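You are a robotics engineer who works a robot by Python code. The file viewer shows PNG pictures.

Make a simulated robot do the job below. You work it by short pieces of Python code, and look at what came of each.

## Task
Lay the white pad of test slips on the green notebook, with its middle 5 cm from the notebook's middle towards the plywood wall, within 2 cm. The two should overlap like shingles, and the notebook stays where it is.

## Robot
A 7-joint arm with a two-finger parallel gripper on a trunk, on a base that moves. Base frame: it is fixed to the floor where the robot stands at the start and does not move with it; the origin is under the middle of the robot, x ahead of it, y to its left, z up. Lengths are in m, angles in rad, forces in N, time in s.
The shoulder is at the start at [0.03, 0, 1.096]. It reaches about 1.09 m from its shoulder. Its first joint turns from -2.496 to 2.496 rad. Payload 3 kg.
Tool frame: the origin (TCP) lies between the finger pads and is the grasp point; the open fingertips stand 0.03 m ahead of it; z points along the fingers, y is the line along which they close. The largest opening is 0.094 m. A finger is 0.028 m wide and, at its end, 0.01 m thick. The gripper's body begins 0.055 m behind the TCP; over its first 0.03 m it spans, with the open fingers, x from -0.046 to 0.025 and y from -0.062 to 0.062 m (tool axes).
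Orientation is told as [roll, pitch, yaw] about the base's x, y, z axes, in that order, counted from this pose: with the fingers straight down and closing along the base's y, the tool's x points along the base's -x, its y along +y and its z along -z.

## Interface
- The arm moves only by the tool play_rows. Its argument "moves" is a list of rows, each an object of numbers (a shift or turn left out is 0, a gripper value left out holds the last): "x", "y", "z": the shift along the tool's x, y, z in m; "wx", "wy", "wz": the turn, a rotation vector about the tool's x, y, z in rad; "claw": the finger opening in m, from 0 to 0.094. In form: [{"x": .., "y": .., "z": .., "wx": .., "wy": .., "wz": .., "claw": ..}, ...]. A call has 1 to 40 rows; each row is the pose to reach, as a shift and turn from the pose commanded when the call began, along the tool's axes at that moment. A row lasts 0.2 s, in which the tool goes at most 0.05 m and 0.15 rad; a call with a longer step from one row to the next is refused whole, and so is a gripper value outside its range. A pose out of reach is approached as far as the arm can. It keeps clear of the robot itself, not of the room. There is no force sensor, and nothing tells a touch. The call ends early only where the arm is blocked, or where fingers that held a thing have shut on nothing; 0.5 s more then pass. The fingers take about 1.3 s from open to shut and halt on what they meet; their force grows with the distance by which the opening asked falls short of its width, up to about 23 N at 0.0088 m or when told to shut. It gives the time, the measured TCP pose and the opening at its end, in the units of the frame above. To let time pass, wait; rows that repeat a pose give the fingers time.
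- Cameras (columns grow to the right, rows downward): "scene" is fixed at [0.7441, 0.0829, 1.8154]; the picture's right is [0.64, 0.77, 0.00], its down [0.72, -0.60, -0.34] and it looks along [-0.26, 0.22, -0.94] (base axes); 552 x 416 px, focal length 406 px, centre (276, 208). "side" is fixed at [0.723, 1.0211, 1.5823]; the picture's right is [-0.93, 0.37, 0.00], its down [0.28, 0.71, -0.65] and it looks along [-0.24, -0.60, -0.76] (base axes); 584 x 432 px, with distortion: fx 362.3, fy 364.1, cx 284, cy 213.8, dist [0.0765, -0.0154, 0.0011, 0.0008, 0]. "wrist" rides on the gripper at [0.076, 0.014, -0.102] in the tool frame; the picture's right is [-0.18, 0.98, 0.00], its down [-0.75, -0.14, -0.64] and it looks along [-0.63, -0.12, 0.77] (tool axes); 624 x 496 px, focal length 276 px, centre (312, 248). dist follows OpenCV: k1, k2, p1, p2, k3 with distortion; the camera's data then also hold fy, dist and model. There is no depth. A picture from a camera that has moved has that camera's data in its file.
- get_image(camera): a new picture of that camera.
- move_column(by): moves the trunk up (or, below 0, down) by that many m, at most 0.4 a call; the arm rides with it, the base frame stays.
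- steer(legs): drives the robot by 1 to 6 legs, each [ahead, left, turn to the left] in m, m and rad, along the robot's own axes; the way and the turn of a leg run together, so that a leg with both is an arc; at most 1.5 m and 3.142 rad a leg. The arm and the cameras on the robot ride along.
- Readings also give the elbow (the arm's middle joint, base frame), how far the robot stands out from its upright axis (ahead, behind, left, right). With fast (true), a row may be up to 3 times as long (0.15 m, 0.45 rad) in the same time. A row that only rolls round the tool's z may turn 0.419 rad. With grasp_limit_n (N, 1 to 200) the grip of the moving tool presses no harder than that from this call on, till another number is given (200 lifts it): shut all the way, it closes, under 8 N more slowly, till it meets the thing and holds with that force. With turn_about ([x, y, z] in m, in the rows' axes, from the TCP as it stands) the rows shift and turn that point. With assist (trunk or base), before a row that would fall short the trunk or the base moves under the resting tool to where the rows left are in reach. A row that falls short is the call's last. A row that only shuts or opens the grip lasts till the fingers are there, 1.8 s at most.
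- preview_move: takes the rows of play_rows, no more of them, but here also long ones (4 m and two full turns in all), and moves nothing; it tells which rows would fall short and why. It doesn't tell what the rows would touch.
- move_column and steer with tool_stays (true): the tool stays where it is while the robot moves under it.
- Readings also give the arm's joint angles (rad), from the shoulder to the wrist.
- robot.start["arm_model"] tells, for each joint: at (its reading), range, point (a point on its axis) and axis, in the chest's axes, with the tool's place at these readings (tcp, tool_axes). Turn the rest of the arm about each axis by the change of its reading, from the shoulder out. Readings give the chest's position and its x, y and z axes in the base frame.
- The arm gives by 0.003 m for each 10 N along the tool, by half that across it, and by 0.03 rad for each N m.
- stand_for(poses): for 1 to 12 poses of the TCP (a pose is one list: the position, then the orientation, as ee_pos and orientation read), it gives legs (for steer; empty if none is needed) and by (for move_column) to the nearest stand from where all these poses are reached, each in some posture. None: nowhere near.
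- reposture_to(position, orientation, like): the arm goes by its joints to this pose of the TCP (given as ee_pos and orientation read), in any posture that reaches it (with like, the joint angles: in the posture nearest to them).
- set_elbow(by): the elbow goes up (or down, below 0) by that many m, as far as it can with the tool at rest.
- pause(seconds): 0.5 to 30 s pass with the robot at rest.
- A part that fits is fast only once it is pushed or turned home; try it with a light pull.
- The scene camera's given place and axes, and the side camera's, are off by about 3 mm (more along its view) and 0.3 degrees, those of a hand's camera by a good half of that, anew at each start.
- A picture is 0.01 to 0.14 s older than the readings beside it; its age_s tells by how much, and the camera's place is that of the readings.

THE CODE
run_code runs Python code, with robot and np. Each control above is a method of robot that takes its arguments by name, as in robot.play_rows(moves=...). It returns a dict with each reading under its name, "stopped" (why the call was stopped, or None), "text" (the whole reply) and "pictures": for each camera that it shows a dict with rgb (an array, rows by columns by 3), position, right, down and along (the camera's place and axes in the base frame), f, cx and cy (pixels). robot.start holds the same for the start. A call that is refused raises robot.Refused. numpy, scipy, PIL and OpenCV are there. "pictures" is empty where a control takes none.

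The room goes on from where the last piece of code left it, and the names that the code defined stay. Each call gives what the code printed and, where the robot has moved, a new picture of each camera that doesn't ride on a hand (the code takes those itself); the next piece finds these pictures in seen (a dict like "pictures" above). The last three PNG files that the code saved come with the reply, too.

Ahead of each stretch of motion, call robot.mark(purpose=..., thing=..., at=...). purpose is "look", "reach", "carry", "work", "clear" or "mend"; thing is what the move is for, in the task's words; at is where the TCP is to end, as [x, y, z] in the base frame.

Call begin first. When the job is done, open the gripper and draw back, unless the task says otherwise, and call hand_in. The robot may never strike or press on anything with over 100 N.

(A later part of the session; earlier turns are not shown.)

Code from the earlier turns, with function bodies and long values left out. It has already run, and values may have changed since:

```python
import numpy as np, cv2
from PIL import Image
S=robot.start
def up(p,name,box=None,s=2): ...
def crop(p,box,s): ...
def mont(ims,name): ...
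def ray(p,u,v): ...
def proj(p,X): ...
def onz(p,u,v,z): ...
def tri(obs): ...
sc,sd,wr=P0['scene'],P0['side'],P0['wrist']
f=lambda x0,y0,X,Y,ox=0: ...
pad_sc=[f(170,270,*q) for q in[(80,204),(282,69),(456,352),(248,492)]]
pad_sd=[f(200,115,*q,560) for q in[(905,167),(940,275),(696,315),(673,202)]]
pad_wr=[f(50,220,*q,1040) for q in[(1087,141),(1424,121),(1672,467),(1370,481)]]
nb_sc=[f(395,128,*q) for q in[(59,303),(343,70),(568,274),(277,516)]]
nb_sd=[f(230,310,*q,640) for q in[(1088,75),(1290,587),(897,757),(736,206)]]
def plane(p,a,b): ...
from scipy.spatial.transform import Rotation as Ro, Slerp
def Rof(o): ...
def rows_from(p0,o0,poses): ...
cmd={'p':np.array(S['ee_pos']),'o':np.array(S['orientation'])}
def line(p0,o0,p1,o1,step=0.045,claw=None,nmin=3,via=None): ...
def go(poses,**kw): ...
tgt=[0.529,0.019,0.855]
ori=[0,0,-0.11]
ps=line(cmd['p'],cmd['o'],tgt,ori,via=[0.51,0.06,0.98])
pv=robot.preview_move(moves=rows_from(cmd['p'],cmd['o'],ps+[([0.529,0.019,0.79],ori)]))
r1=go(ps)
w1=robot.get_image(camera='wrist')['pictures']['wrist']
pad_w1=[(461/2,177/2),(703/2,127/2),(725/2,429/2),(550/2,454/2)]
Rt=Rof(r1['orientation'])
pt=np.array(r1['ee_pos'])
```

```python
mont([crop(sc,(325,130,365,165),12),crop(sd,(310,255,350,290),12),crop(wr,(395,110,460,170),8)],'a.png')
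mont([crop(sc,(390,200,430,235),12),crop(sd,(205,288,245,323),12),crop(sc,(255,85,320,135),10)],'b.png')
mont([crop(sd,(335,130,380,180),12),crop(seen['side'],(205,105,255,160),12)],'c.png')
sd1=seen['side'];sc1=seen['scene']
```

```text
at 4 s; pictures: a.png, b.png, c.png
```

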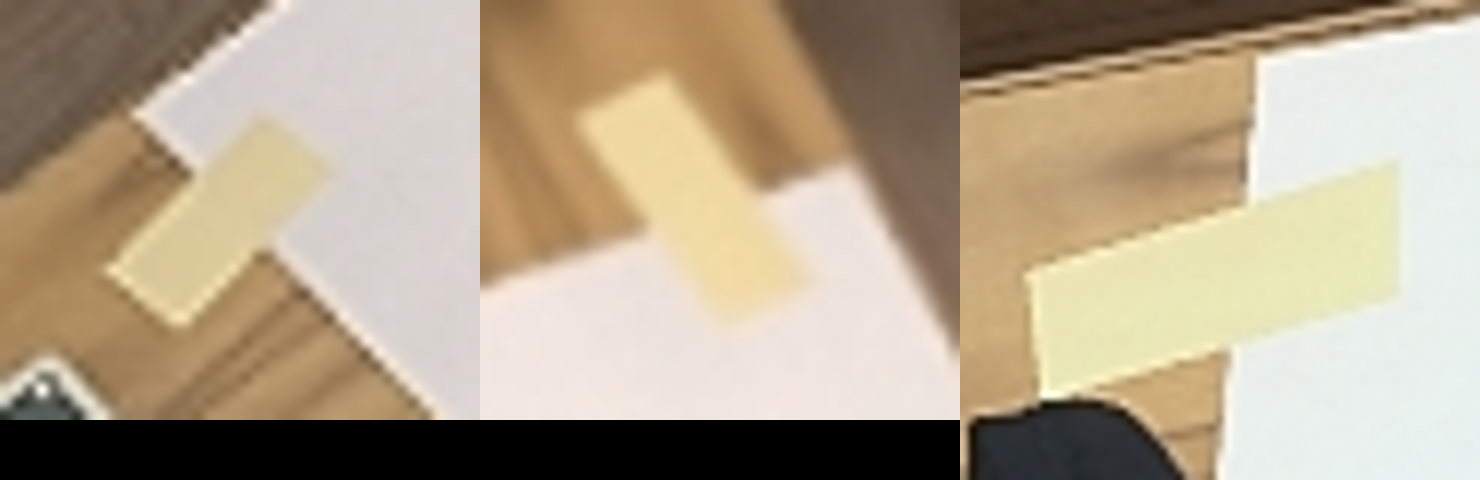

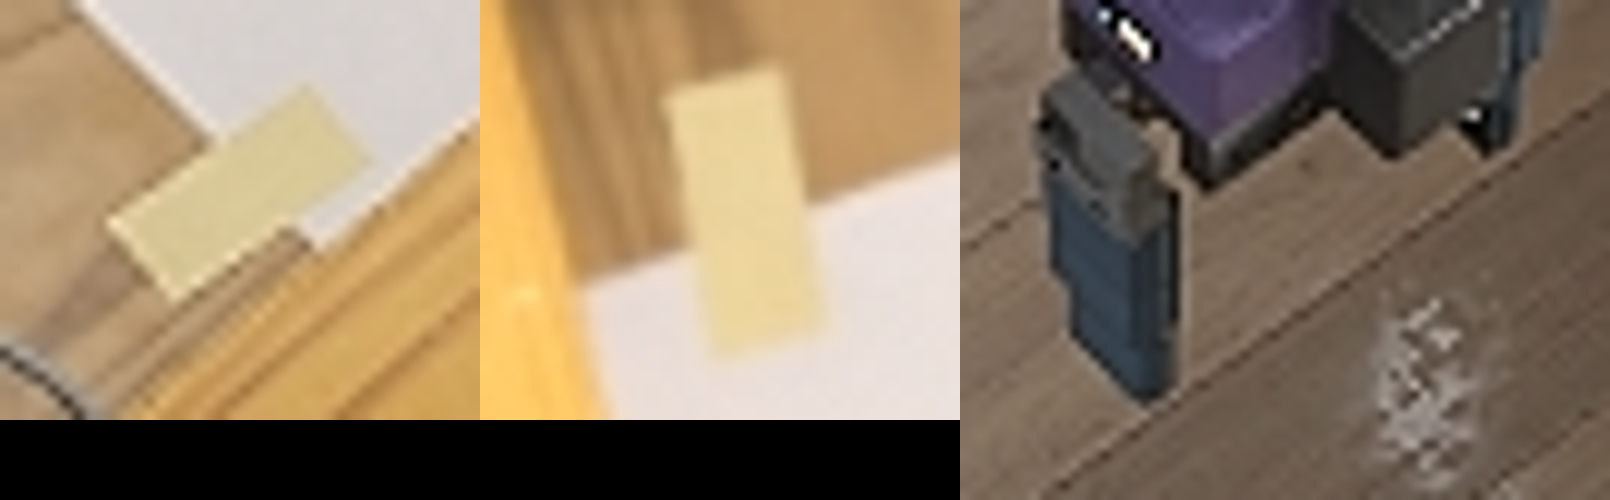

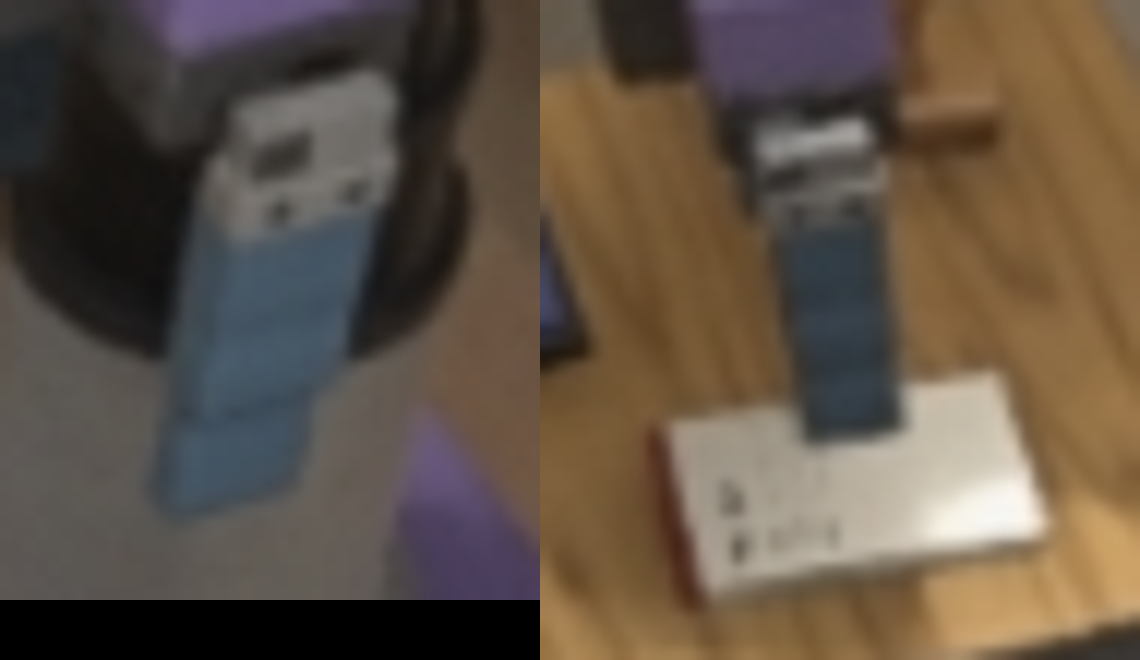

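```python
from scipy.optimize import least_squares
g=lambda x0,y0,s,X,Y,ox=0:(x0+(X-ox)/s,y0+Y/s)
views={'sc':(sc,0),'sd':(sd,1),'wr':(wr,2),'w1':(w1,2)}
pts=[]
for a,b,c,d in zip(pad_sc,pad_sd,pad_wr,pad_w1): pts.append(('pad',{'sc':a,'sd':b,'wr':c,'w1':d}))
nb_wr=[None,g(470,200,10,1022,150),g(470,200,10,777,636),None]
for a,b,c in zip(nb_sc,nb_sd,nb_wr):
    o={'sc':a,'sd':b}
    if c:o['wr']=c
    pts.append(('nb',o))
for a,b,c in[((133,113),(850,160),(1256,59)),((105,270),(667,68),(1027,274)),((178,331),(577,115),(1041,401)),((265,113),(816,285),(1399,158)),((335,167),(730,335),(1400,293))]:
    pts.append(('tab',{'sc':g(325,130,12,*a),'sd':g(310,255,12,*b,480),'wr':g(395,110,8,*c,960)}))
for a,b in[((106,222),(781,63)),((173,305),(664,94)),((308,82),(831,335)),((374,160),(714,367))]:
    pts.append(('tab',{'sc':g(390,200,12,*a),'sd':g(205,288,12,*b,480)}))
pts.append(('tab',{'sc':(236/2.5,801/2.5),'sd':(625/2.5,257/2.5)}))
for a,b,c in[((758,547),(654,514),(541,490)),((779,569),(626,521),(551,520)),((785,525),(664,537),(587,483)),((806,548),(636,545),(596,514))]:
    pts.append(('free',{'sc':np.array(a)/2.5,'sd':np.array(b)/2.5,'wr':np.array(c)/2}))
Rs=Rof(S['orientation']);p_s=np.array(S['ee_pos'])
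known=[('w1',pt+Rt@[.014,-.047,.03],g(180,180,8,281,113),1.2),('w1',pt+Rt@[-.014,-.047,.03],g(180,180,8,432,440),1.2),
('w1',pt+Rt@[.014,.047,.03],g(380,145,8,768,137,640),1.2),('w1',pt+Rt@[-.014,.047,.03],g(380,145,8,764,515,640),1.2),
('sd',pt+Rt@[0,.055,.03],g(205,105,12,855,437,540),0.7),('sd',p_s+Rs@[0,.055,.03],g(335,130,12,235,505),0.8),('sc',p_s+Rs@[0,-.055,.03],g(255,85,10,1105,372,960),0.8)]
def adj(p,d):
    q=dict(p);M=np.stack([p['right'],p['down'],p['along']],1)
    q['position']=p['position']+M@d[:3];M=M@Ro.from_rotvec(d[3:]).as_matrix()
    q['right'],q['down'],q['along']=M.T;return q
def BA(pts,known,views):
    X0=np.array([tri([(views[k][0],*uv) for k,uv in o.items()])[0] for _,o in pts])
    wv=[k for k in views if views[k][1]==2]
    def unpack(x):
        D=x[:18].reshape(3,6);Z=dict(zip(['pad','nb','tab'],x[18:21]));E=x[21:21+6*len(wv)].reshape(-1,6);X=x[21+6*len(wv):].reshape(-1,3)
        V={k:adj(p,D[i]+(E[wv.index(k)] if i==2 else 0)) for k,(p,i) in views.items()};return D,Z,E,X,V
    def res(x):
        D,Z,E,X,V=unpack(x);r=[]
        s=np.array([.003,.003,.005,.005,.005,.005])
        r+=[D[0]/s,D[1]/s,D[2]/(s*.6),(E/[.0003,.0003,.0003,.001,.001,.001]).ravel()]
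        for (t,o),Xi in zip(pts,X):
            for k,uv in o.items(): r.append((proj(V[k],Xi)[0]-uv)/0.4)
            if t in Z:r.append([(Xi[2]-Z[t])/0.0003])
        for k,Xk,uv,s_ in known:r.append((proj(V[k],Xk)[0]-uv)/s_)
        return np.concatenate(r)
    so=least_squares(res,np.r_[np.zeros(18),.768,.77,.76,np.zeros(6*len(wv)),X0.ravel()],x_scale=0.001)
    C=np.linalg.inv(so.jac.T@so.jac)
    D,Z,E,X,V=unpack(so.x);print('chi2',2*so.cost,len(so.fun)-len(so.x));print(D,Z,np.sqrt(np.diag(C))[18:21]);return D,Z,X,V
D,Z,X,V=BA(pts,known,views)
print(X[:8]);print('pad',X[:4].mean(0),'nb',X[4:8].mean(0))
e=X[2]+X[3]-X[0]-X[1];e2=X[1]+X[2]-X[0]-X[3];print(np.arctan2(e[1],e[0]),np.arctan2(-e2[0],e2[1]),np.linalg.norm(e)/2,np.linalg.norm(e2)/2)
for t in(.006,.008,.01,.012): print('nb t',t,(proj(V['wr'],X[5]-[0,0,t])[0]-[470,200])*10,(975,128))
```

```text
chi2 39.49358438476739 89
[[-0.0002  0.0009  0.0028 -0.0031 -0.0031  0.0034]
 [ 0.0016 -0.0008  0.0041  0.0011 -0.0011 -0.0025]
 [ 0.0028  0.0002  0.0013 -0.0016  0.0016  0.0005]] {'pad': np.float64(0.766249882999962), 'nb': np.float64(0.767522208201424), 'tab': np.float64(0.7586059899957243)} [0.0011 0.0015 0.0013]
[[ 0.4733 -0.0137  0.7662]
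 [ 0.4819  0.0598  0.7662]
 [ 0.5868  0.0479  0.7662]
 [ 0.5778 -0.026   0.7663]
 [ 0.5831  0.6803  0.7675]
 [ 0.5842  0.8274  0.7676]
 [ 0.6919  0.8269  0.7675]
 [ 0.6896  0.6793  0.7675]]
pad [0.5299 0.017  0.7662] nb [0.6372 0.7535 0.7675]
-0.114871541993648 -0.11895413987777781 0.10542947339213364 0.07426486252892839
nb t 0.006 [993.9162 130.2416] (975, 128)
nb t 0.008 [985.0403 123.4549] (975, 128)
nb t 0.01 [976.2253 116.7148] (975, 128)
nb t 0.012 [967.4707 110.0208] (975, 128)
at 4 s; pictures: none, as the robot has not moved
```

```python
robot.mark(purpose='reach',thing='white pad of test slips',at=[0.530,0.017,0.790])
r2=go(line(cmd['p'],cmd['o'],[0.530,0.0172,0.7893],[0,0,-0.118],step=0.025,nmin=5))
w2=robot.get_image(camera='wrist')['pictures']['wrist']
up(w2,'wrist.png',s=2)
print(proj(adj(w2,D[2]),X[:4])*2)
```

```text
None
time: 5.5
ee_pos: [0.529, 0.0167, 0.7966]
orientation: [-0.02, -0.002, -0.115]
finger_gap: 0.0932
joint angles: [-0.319, 0.424, 0.286, 0.382, -0.553, 0.113, 0.412]
elbow: [0.4648, 0.0033, 1.2477]
joints allow a turn about the tool's z of: [2.793, -3.316]
trunk travel left (down, up): [-0.187, 0.203]
robot x, y, heading: [0.0005, 0.0003, -0.002]
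stands out: [0.587, 0.265, 0.248, 0.235]
chest position: [0.0017, 0.0018, 1.1799]
chest axes: [[1.0, 0.0001, -0.001], [-0.0001, 1.0, -0.0014], [0.001, 0.0014, 1.0]]
[[405.1525 216.8014]
 [745.557  143.4974]
 [762.3381 520.8916]
 [540.2194 547.6127]]
at 5 s; pictures: scene, side, wrist.png
```

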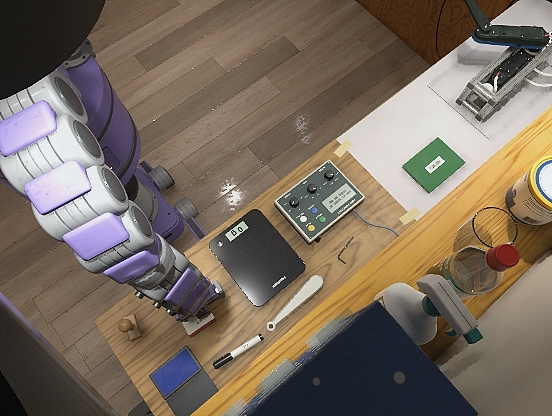

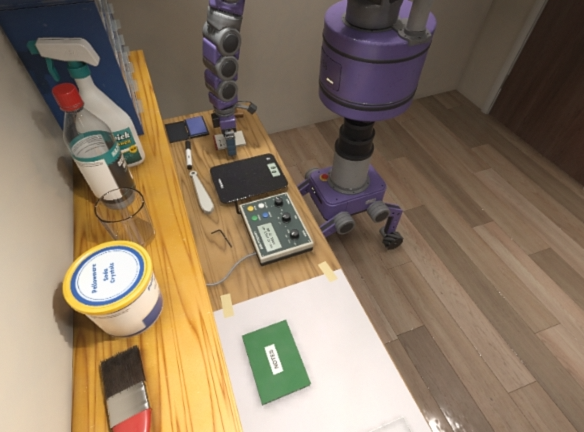

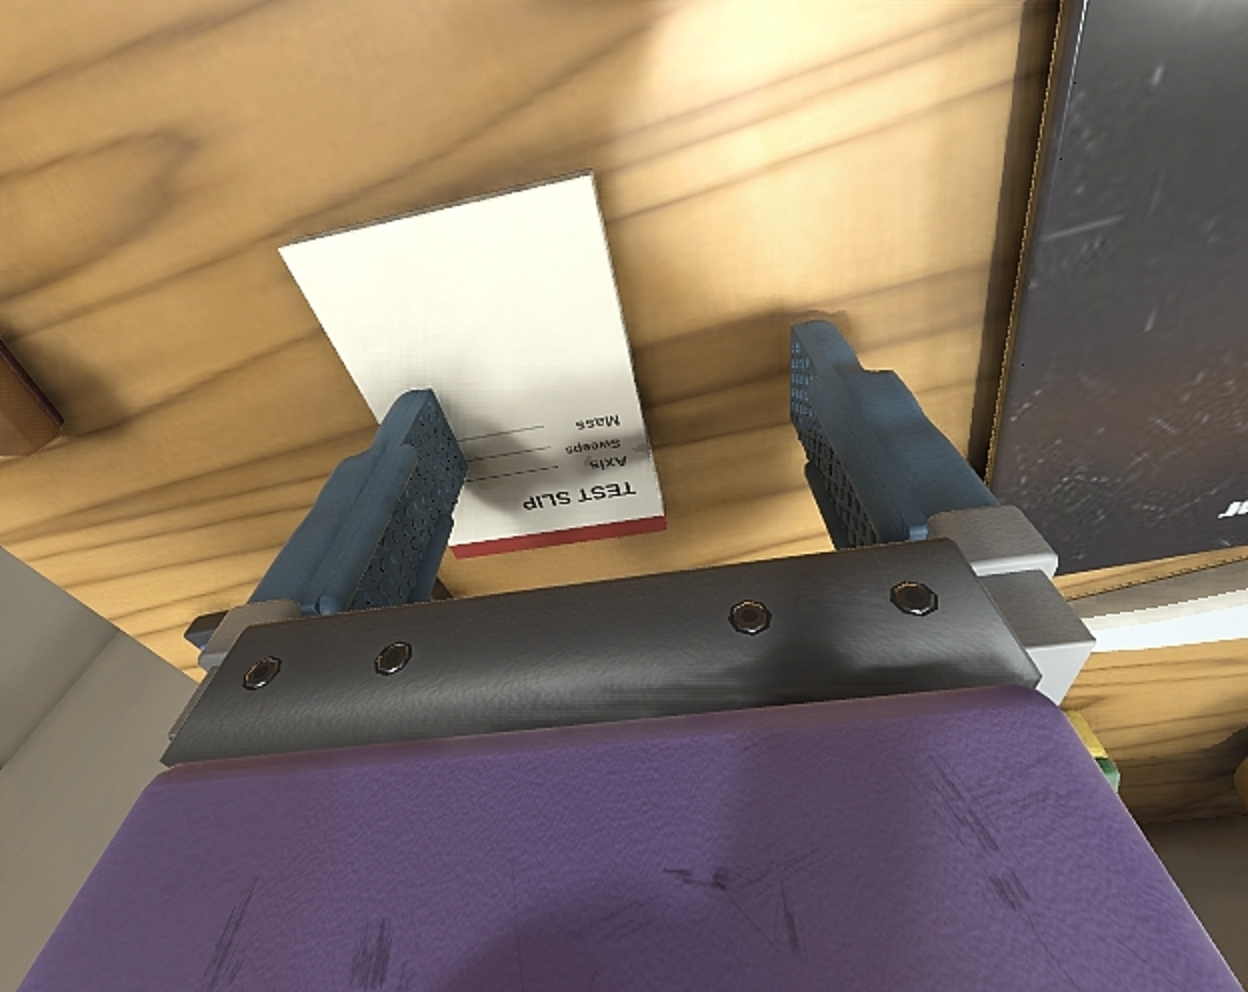

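```python
W2=adj(w2,D[2])
pad_w2=[(278/2,249/2),(591/2,175/2),(666/2,529/2),(457/2,559/2)]
Y=np.array([onz(W2,*q,0.7662) for q in pad_w2]);print(Y,Y.mean(0))
e=Y[2]+Y[3]-Y[0]-Y[1];e2=Y[1]+Y[2]-Y[0]-Y[3];print(np.arctan2(e[1],e[0]),np.arctan2(-e2[0],e2[1]),np.linalg.norm(e)/2,np.linalg.norm(e2)/2)
def ortho(p,z,xr,yr,s=2000):
    xs=np.arange(xr[0],xr[1],1/s);ys=np.arange(yr[0],yr[1],1/s)
    G=np.stack(list(np.meshgrid(xs,ys,indexing='ij'))+[np.full((len(xs),len(ys)),z)],-1)
    uv=(proj(p,G.reshape(-1,3))-0.5).reshape(len(xs),len(ys),2).astype(np.float32)
    return Image.fromarray(cv2.remap(np.ascontiguousarray(p['rgb']),uv[...,0],uv[...,1],cv2.INTER_CUBIC))
sc2,sd2=seen['scene'],seen['side']
mont([ortho(p,0.758,(.42,.66),(-.15,.15)) for p in(V['w1'],W2)],'a.png')
mont([crop(p,(150,260,250,360),6) for p in(sc,sc1,sc2)],'b.png')
mont([crop(p,(195,100,270,175),8) for p in(sd,sd1,sd2)],'c.png')
```

```text
[[ 0.4706 -0.0454  0.7662]
 [ 0.4779  0.0281  0.7662]
 [ 0.5816  0.0172  0.7662]
 [ 0.5749 -0.0562  0.7662]] [ 0.5262 -0.0141  0.7662]
-0.1039195920731866 -0.0946836832172251 0.10457191870884823 0.07381262459176996
at 5 s; pictures: a.png, b.png, c.png
```

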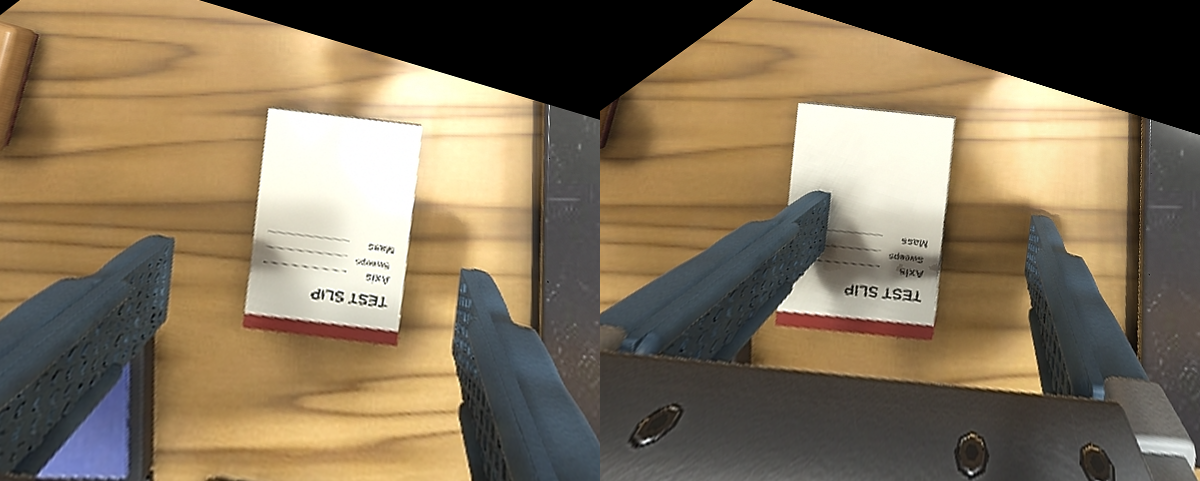

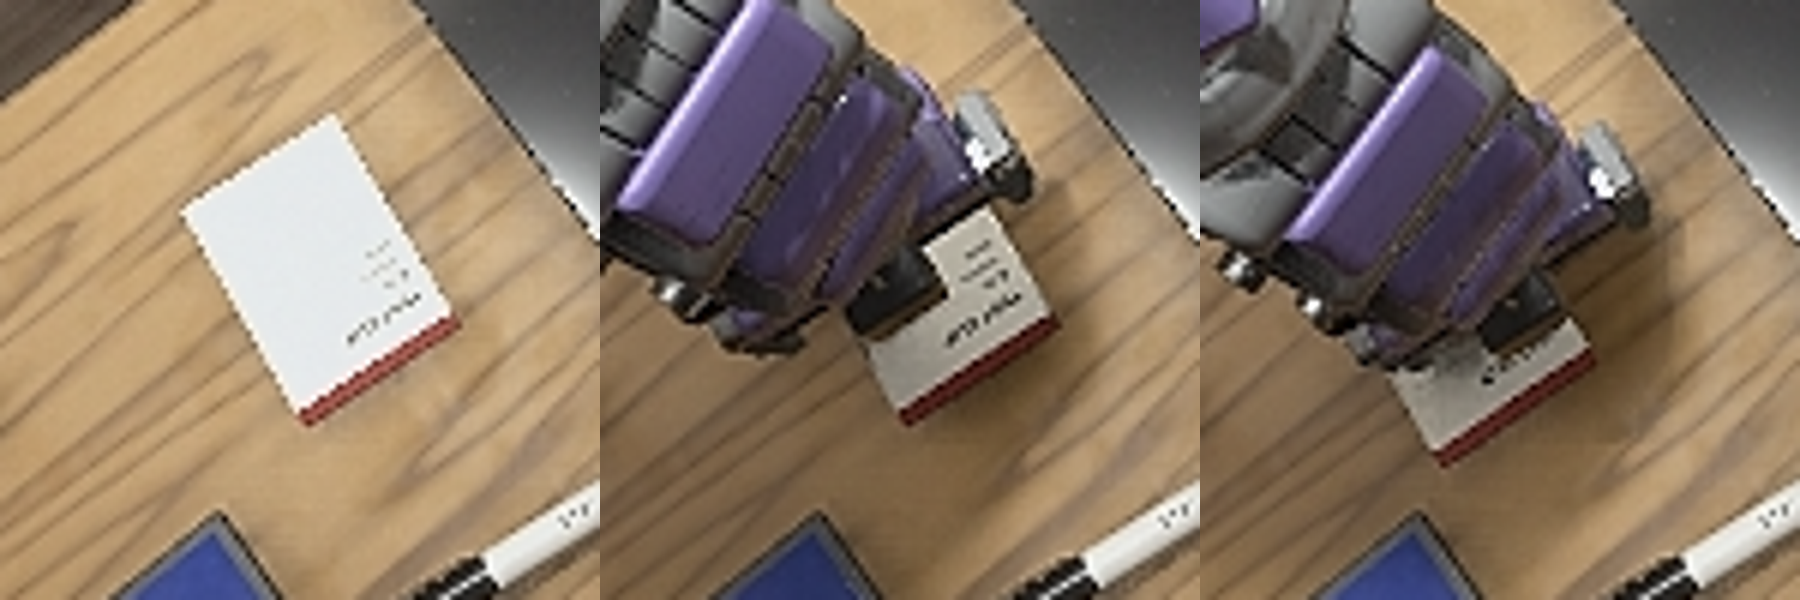

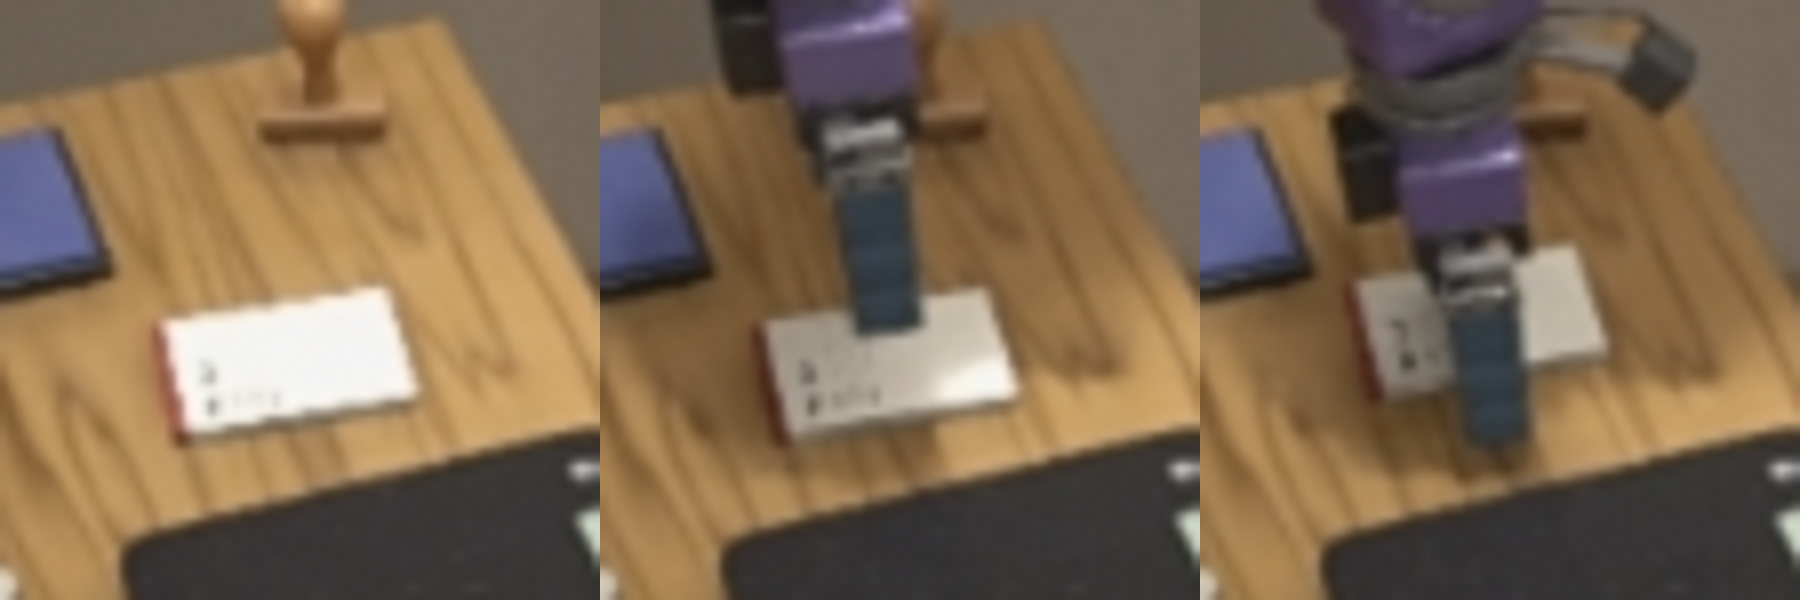

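```python
robot.mark(purpose='mend',thing='white pad of test slips',at=[0.5265,-0.014,0.815])
o=[0,0,-0.118];o2=[0,0,-0.103]
r3=go([([0.530,0.0172,0.799],o,0.094),([0.530,0.0165,0.811],o),([0.529,0.007,0.818],[0,0,-0.113]),([0.5273,-0.007,0.818],[0,0,-0.107]),([0.5265,-0.014,0.815],o2)])
w3=robot.get_image(camera='wrist')['pictures']['wrist']
up(w3,'wrist.png',s=2)
print(proj(adj(w3,D[2]),Y)*2)
```

```text
None
time: 6.8
ee_pos: [0.5242, -0.0153, 0.8155]
orientation: [-0.001, -0.003, -0.103]
finger_gap: 0.094
joint angles: [-0.216, 0.401, 0.276, 0.403, -0.621, 0.108, 0.393]
elbow: [0.4609, -0.0345, 1.2718]
joints allow a turn about the tool's z of: [3.142, -3.316]
trunk travel left (down, up): [-0.187, 0.203]
robot x, y, heading: [0.0004, 0.0003, -0.002]
stands out: [0.581, 0.265, 0.246, 0.235]
chest position: [0.0014, 0.0005, 1.1801]
chest axes: [[1.0, 0.0001, -0.0027], [-0.0001, 1.0, -0.0004], [0.0027, 0.0004, 1.0]]
[[440.2319 205.3425]
 [740.107  139.6499]
 [754.1274 483.2483]
 [552.0797 513.7722]]
at 7 s; pictures: scene, side, wrist.png
```

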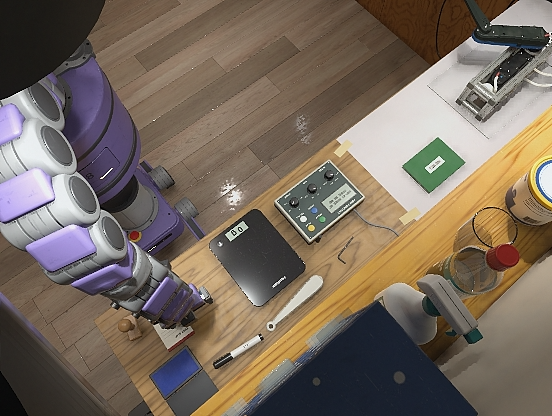

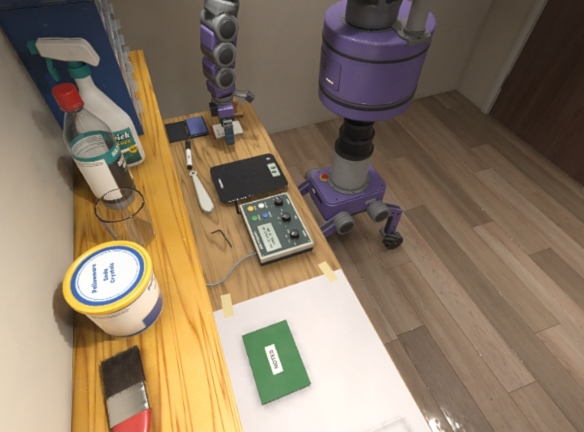

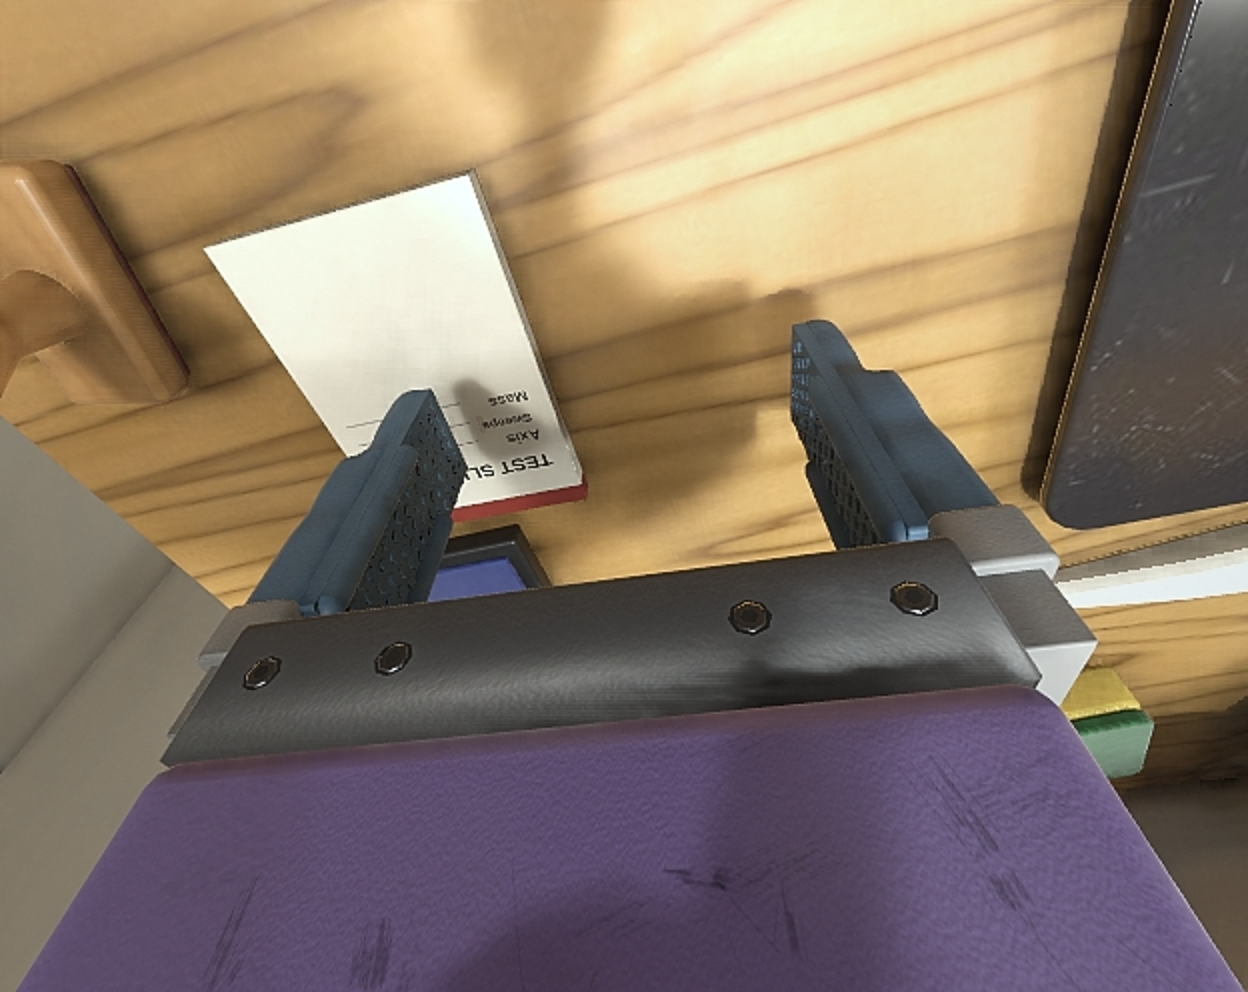

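```python
import time
W3=adj(w3,D[2])
pad_w3=[(204/2,249/2),(469/2,175/2),(587/2,498/2)]
Y3=np.array([onz(W3,*q,0.7662) for q in pad_w3]);print(Y3,(Y3[0]+Y3[2])/2)
e=Y3[2]-Y3[1];e2=Y3[1]-Y3[0];print(np.arctan2(e[1],e[0]),np.arctan2(-e2[0],e2[1]),np.linalg.norm(e),np.linalg.norm(e2))
time.sleep(1.0)
q=robot.get_image(camera='wrist');print(q['text'],q['taken']);w4=q['pictures']['wrist']
W4=adj(w4,D[2])
mont([ortho(p,0.7662,(.40,.66),(-.20,.10)) for p in(W3,W4)],'a.png')
print('stamp',onz(W3,188/2,385/2,0.76),onz(W3,72/2,163/2,0.76))
print('inkpad',onz(W3,515/2,526/2,0.758))
```

```text
[[ 0.4625 -0.1093  0.7662]
 [ 0.4666 -0.0356  0.7662]
 [ 0.5713 -0.0414  0.7662]] [ 0.5169 -0.0754  0.7662]
-0.056031708988447546 -0.0559296800460654 0.10488889021668812 0.07389658167610265
taken 
stamp [ 0.4953 -0.15    0.76  ] [ 0.4371 -0.1302  0.76  ]
inkpad [ 0.5835 -0.0762  0.758 ]
at 7 s; pictures: a.png
```

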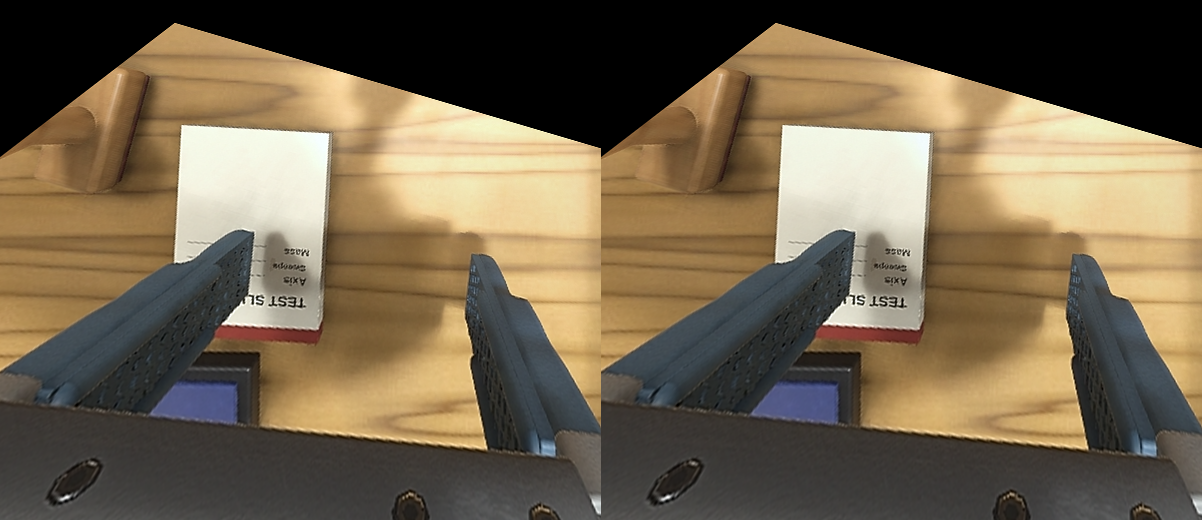

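```python
robot.mark(purpose='mend',thing='white pad of test slips',at=[0.5175,-0.0754,0.790])
r4=go(line(cmd['p'],cmd['o'],[0.519,-0.0745,0.809],[0,0,-0.056],step=0.025,via=[0.520,-0.066,0.817]))
w5=robot.get_image(camera='wrist')['pictures']['wrist']
up(w5,'wrist.png',s=2)
print(proj(adj(w5,D[2]),Y3)*2)
```

```text
None
time: 8.2
ee_pos: [0.5198, -0.077, 0.8103]
orientation: [0.001, -0.001, -0.056]
finger_gap: 0.094
joint angles: [-0.143, 0.405, 0.326, 0.394, -0.66, 0.115, 0.206]
elbow: [0.4465, -0.0868, 1.26]
joints allow a turn about the tool's z of: [2.967, -3.142]
trunk travel left (down, up): [-0.187, 0.203]
robot x, y, heading: [0.0004, 0.0003, -0.002]
stands out: [0.571, 0.265, 0.245, 0.235]
chest position: [0.0013, 0.0001, 1.1801]
chest axes: [[1.0, 0.0, -0.0027], [0.0, 1.0, 0.0], [0.0027, 0.0, 1.0]]
[[427.6262 196.0408]
 [738.4694 128.0102]
 [754.6587 485.7478]]
at 8 s; pictures: scene, side, wrist.png
```

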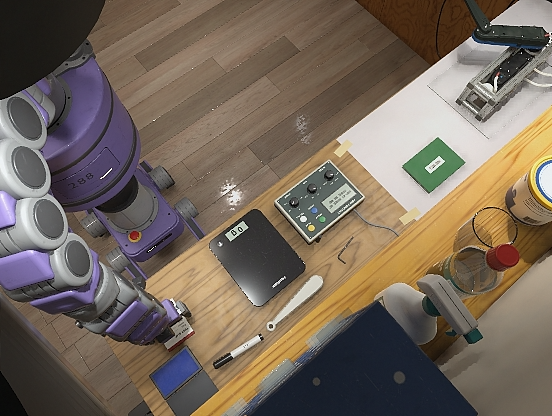

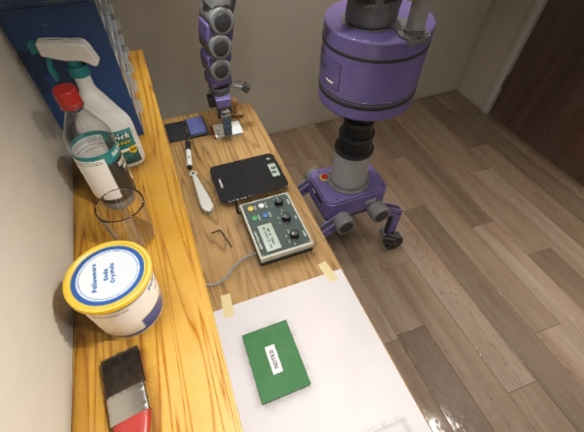

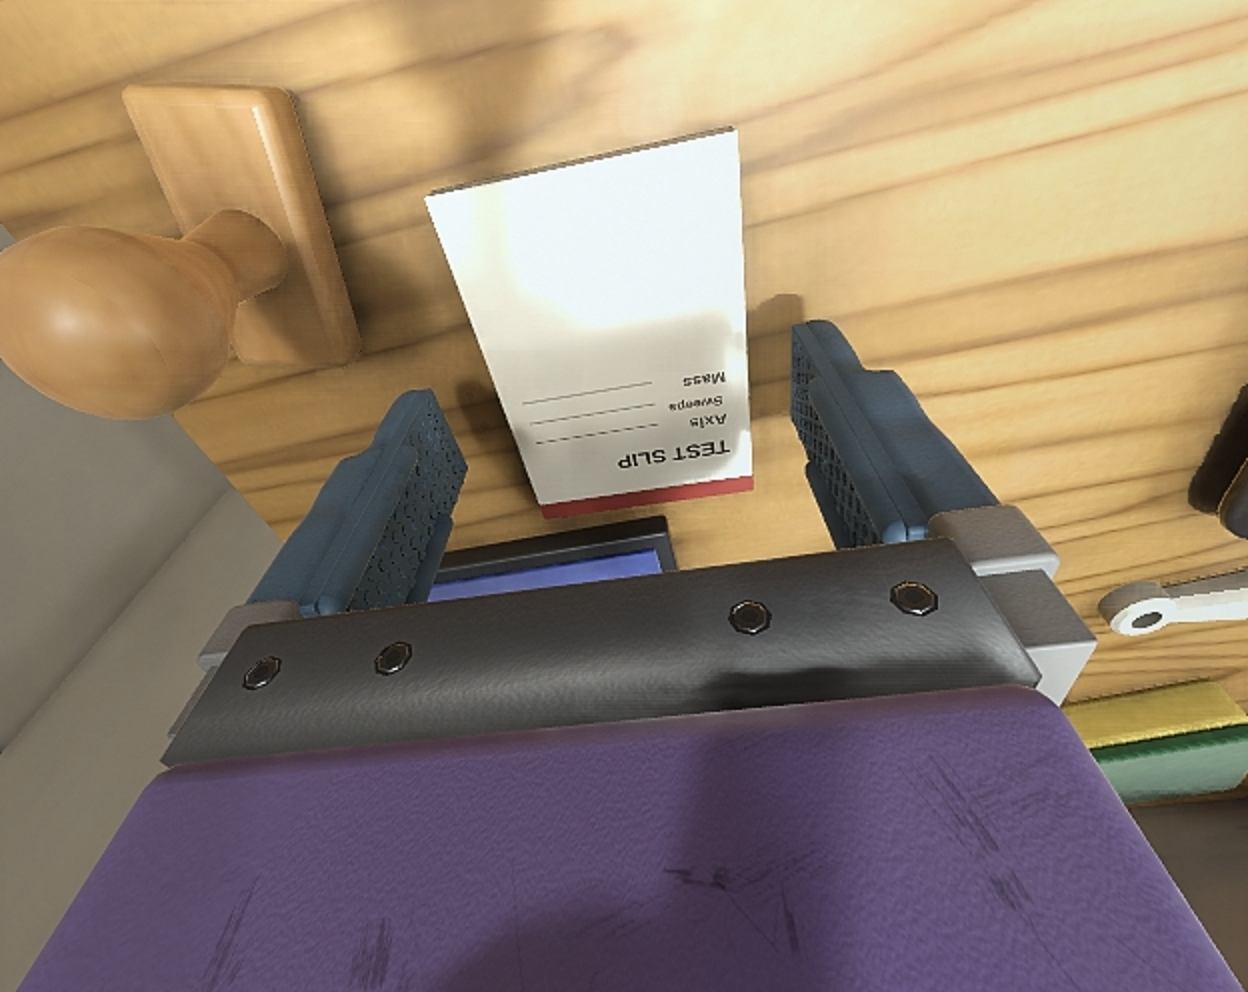

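```python
robot.mark(purpose='reach',thing='white pad of test slips',at=[0.518,-0.0754,0.790])
r5=go(line(cmd['p'],cmd['o'],cmd['p']+[-0.001,0.001,-0.0200],cmd['o'],step=0.012))
if r5['ee_pos'][2]<0.7925 and abs(r5['orientation'][0])<0.01:
    r6=go([(cmd['p'],cmd['o'],0.0)],grasp_limit_n=14)
w6=robot.get_image(camera='wrist')['pictures']['wrist']
up(w6,'wrist.png',s=2)
```

```text
None
time: 9.2
ee_pos: [0.5174, -0.0746, 0.7919]
orientation: [0.001, 0.001, -0.057]
finger_gap: 0.094
joint angles: [-0.176, 0.424, 0.342, 0.382, -0.607, 0.108, 0.154]
elbow: [0.4503, -0.0789, 1.2456]
joints allow a turn about the tool's z of: [3.142, -3.142]
trunk travel left (down, up): [-0.187, 0.203]
robot x, y, heading: [0.0004, 0.0003, -0.002]
stands out: [0.568, 0.265, 0.245, 0.235]
chest position: [0.0014, 0.0002, 1.1801]
chest axes: [[1.0, 0.0, -0.0028], [0.0, 1.0, -0.0001], [0.0028, 0.0001, 1.0]]
None
time: 10.6
ee_pos: [0.5173, -0.0743, 0.7922]
orientation: [0.0, 0.001, -0.055]
finger_gap: 0.0733
joint angles: [-0.18, 0.426, 0.342, 0.382, -0.6, 0.11, 0.147]
elbow: [0.4505, -0.0814, 1.245]
joints allow a turn about the tool's z of: [3.142, -3.142]
trunk travel left (down, up): [-0.187, 0.203]
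robot x, y, heading: [0.0004, 0.0003, -0.002]
stands out: [0.568, 0.265, 0.246, 0.235]
chest position: [0.0012, 0.0003, 1.1801]
chest axes: [[1.0, 0.0, -0.0026], [0.0, 1.0, -0.0001], [0.0026, 0.0001, 1.0]]
at 11 s; pictures: scene, side, wrist.png
```

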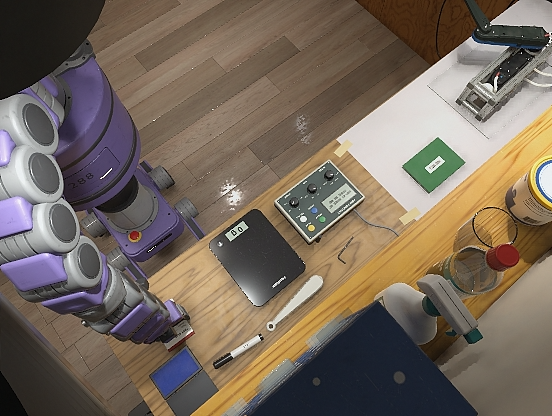

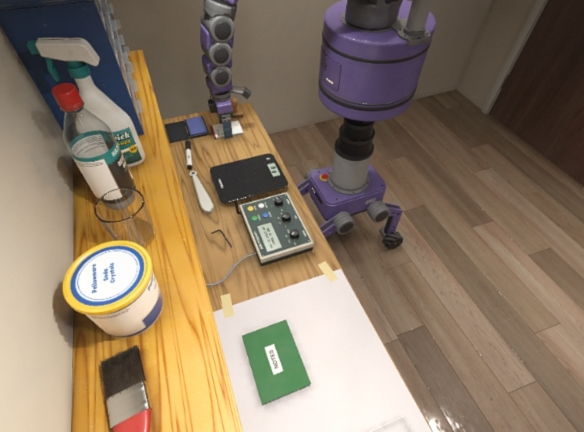

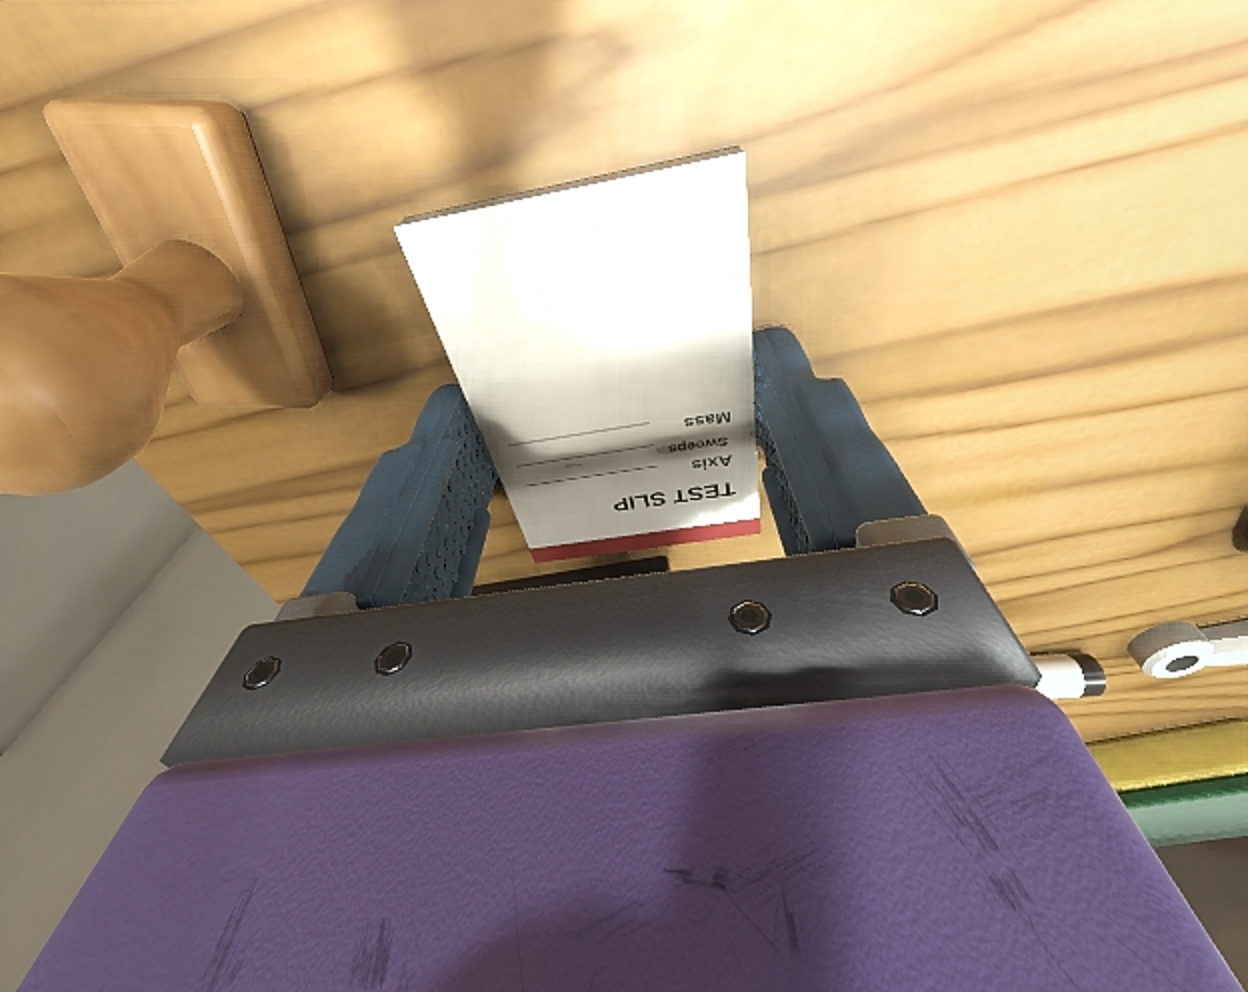

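```python
robot.mark(purpose='carry',thing='white pad of test slips',at=[0.637,0.804,0.802])
ps=line(cmd['p'],cmd['o'],[0.565,0.15,0.895],[0,0,-0.02],step=0.035,via=[0.522,-0.068,0.905])
pv=robot.preview_move(moves=rows_from(cmd['p'],cmd['o'],ps+[([0.645,0.22,0.86],[0,0,0]),([0.645,0.22,0.798],[0,0,0])]));print(pv['text'])
r7=go(ps)
w7=robot.get_image(camera='wrist')['pictures']['wrist']
up(w7,'wrist.png',s=2)
```

```text
every row is in reach
None
time: 14.0
ee_pos: [0.5623, 0.147, 0.8972]
orientation: [0.002, -0.006, -0.019]
finger_gap: 0.0733
joint angles: [-0.541, 0.363, 0.272, 0.353, -0.424, 0.204, 0.421]
elbow: [0.451, 0.1025, 1.3338]
joints allow a turn about the tool's z of: [2.618, -3.316]
trunk travel left (down, up): [-0.187, 0.203]
robot x, y, heading: [0.0004, 0.0003, -0.002]
stands out: [0.624, 0.265, 0.248, 0.235]
chest position: [0.0041, 0.0027, 1.18]
chest axes: [[1.0, 0.0001, -0.0028], [-0.0001, 1.0, -0.0017], [0.0028, 0.0017, 1.0]]
at 14 s; pictures: scene, side, wrist.png
```

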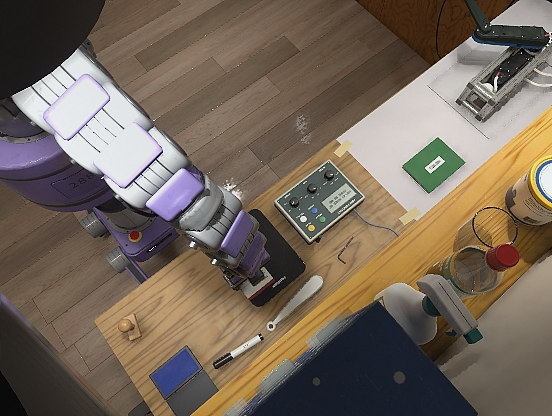

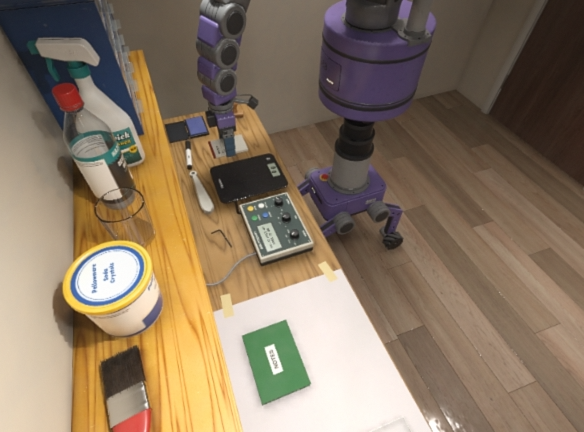

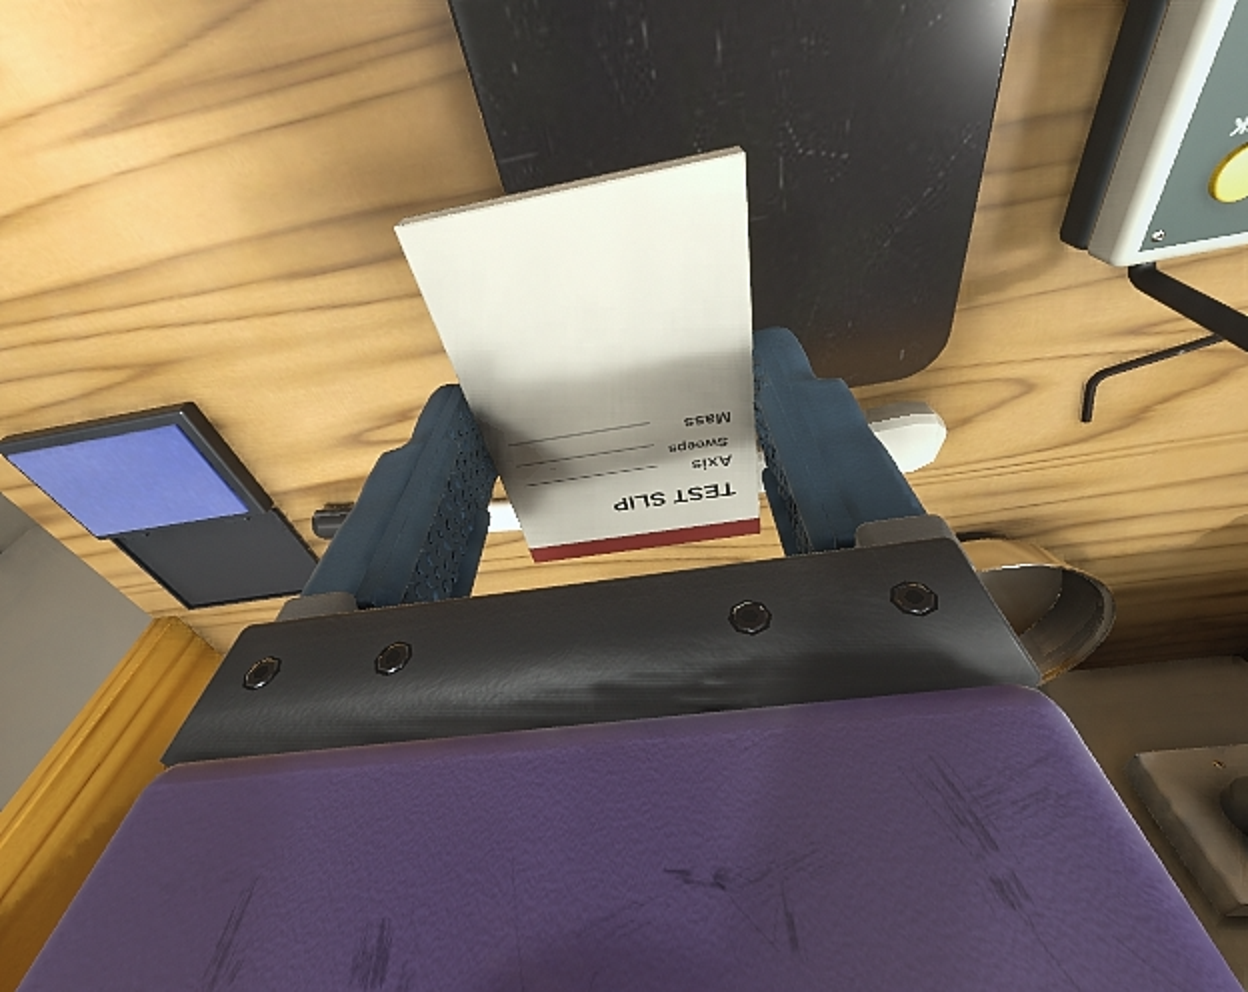

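```python
W7=adj(w7,D[2])
mont([crop(sc,(295,215,345,265),14),crop(sd,(215,180,285,280),9)],'a.png')
mont([crop(wr,(250,250,340,310),8),crop(w7,(530,100,624,220),7)],'b.png')
n1,c1=plane(V['wr'],(553/2,541/2),(548.5/2,587/2))
for q in[(1140,275),(1195,303),(1246,331)]:
    o_,d=ray(W7,q[0]/2,q[1]/2);A=o_+d*(c1-n1@o_)/(n1@d);print(A,proj(V['sc'],A),proj(V['sd'],A))
```

```text
[0.5973 0.3414 0.7886] [[317.5172 241.8965]] [[238.0331 212.3716]]
[0.5981 0.3419 0.8145] [[318.8129 239.3329]] [[236.9227 206.583 ]]
[0.5992 0.3422 0.8349] [[319.956  237.3807]] [[235.8418 201.834 ]]
at 14 s; pictures: a.png, b.png
```

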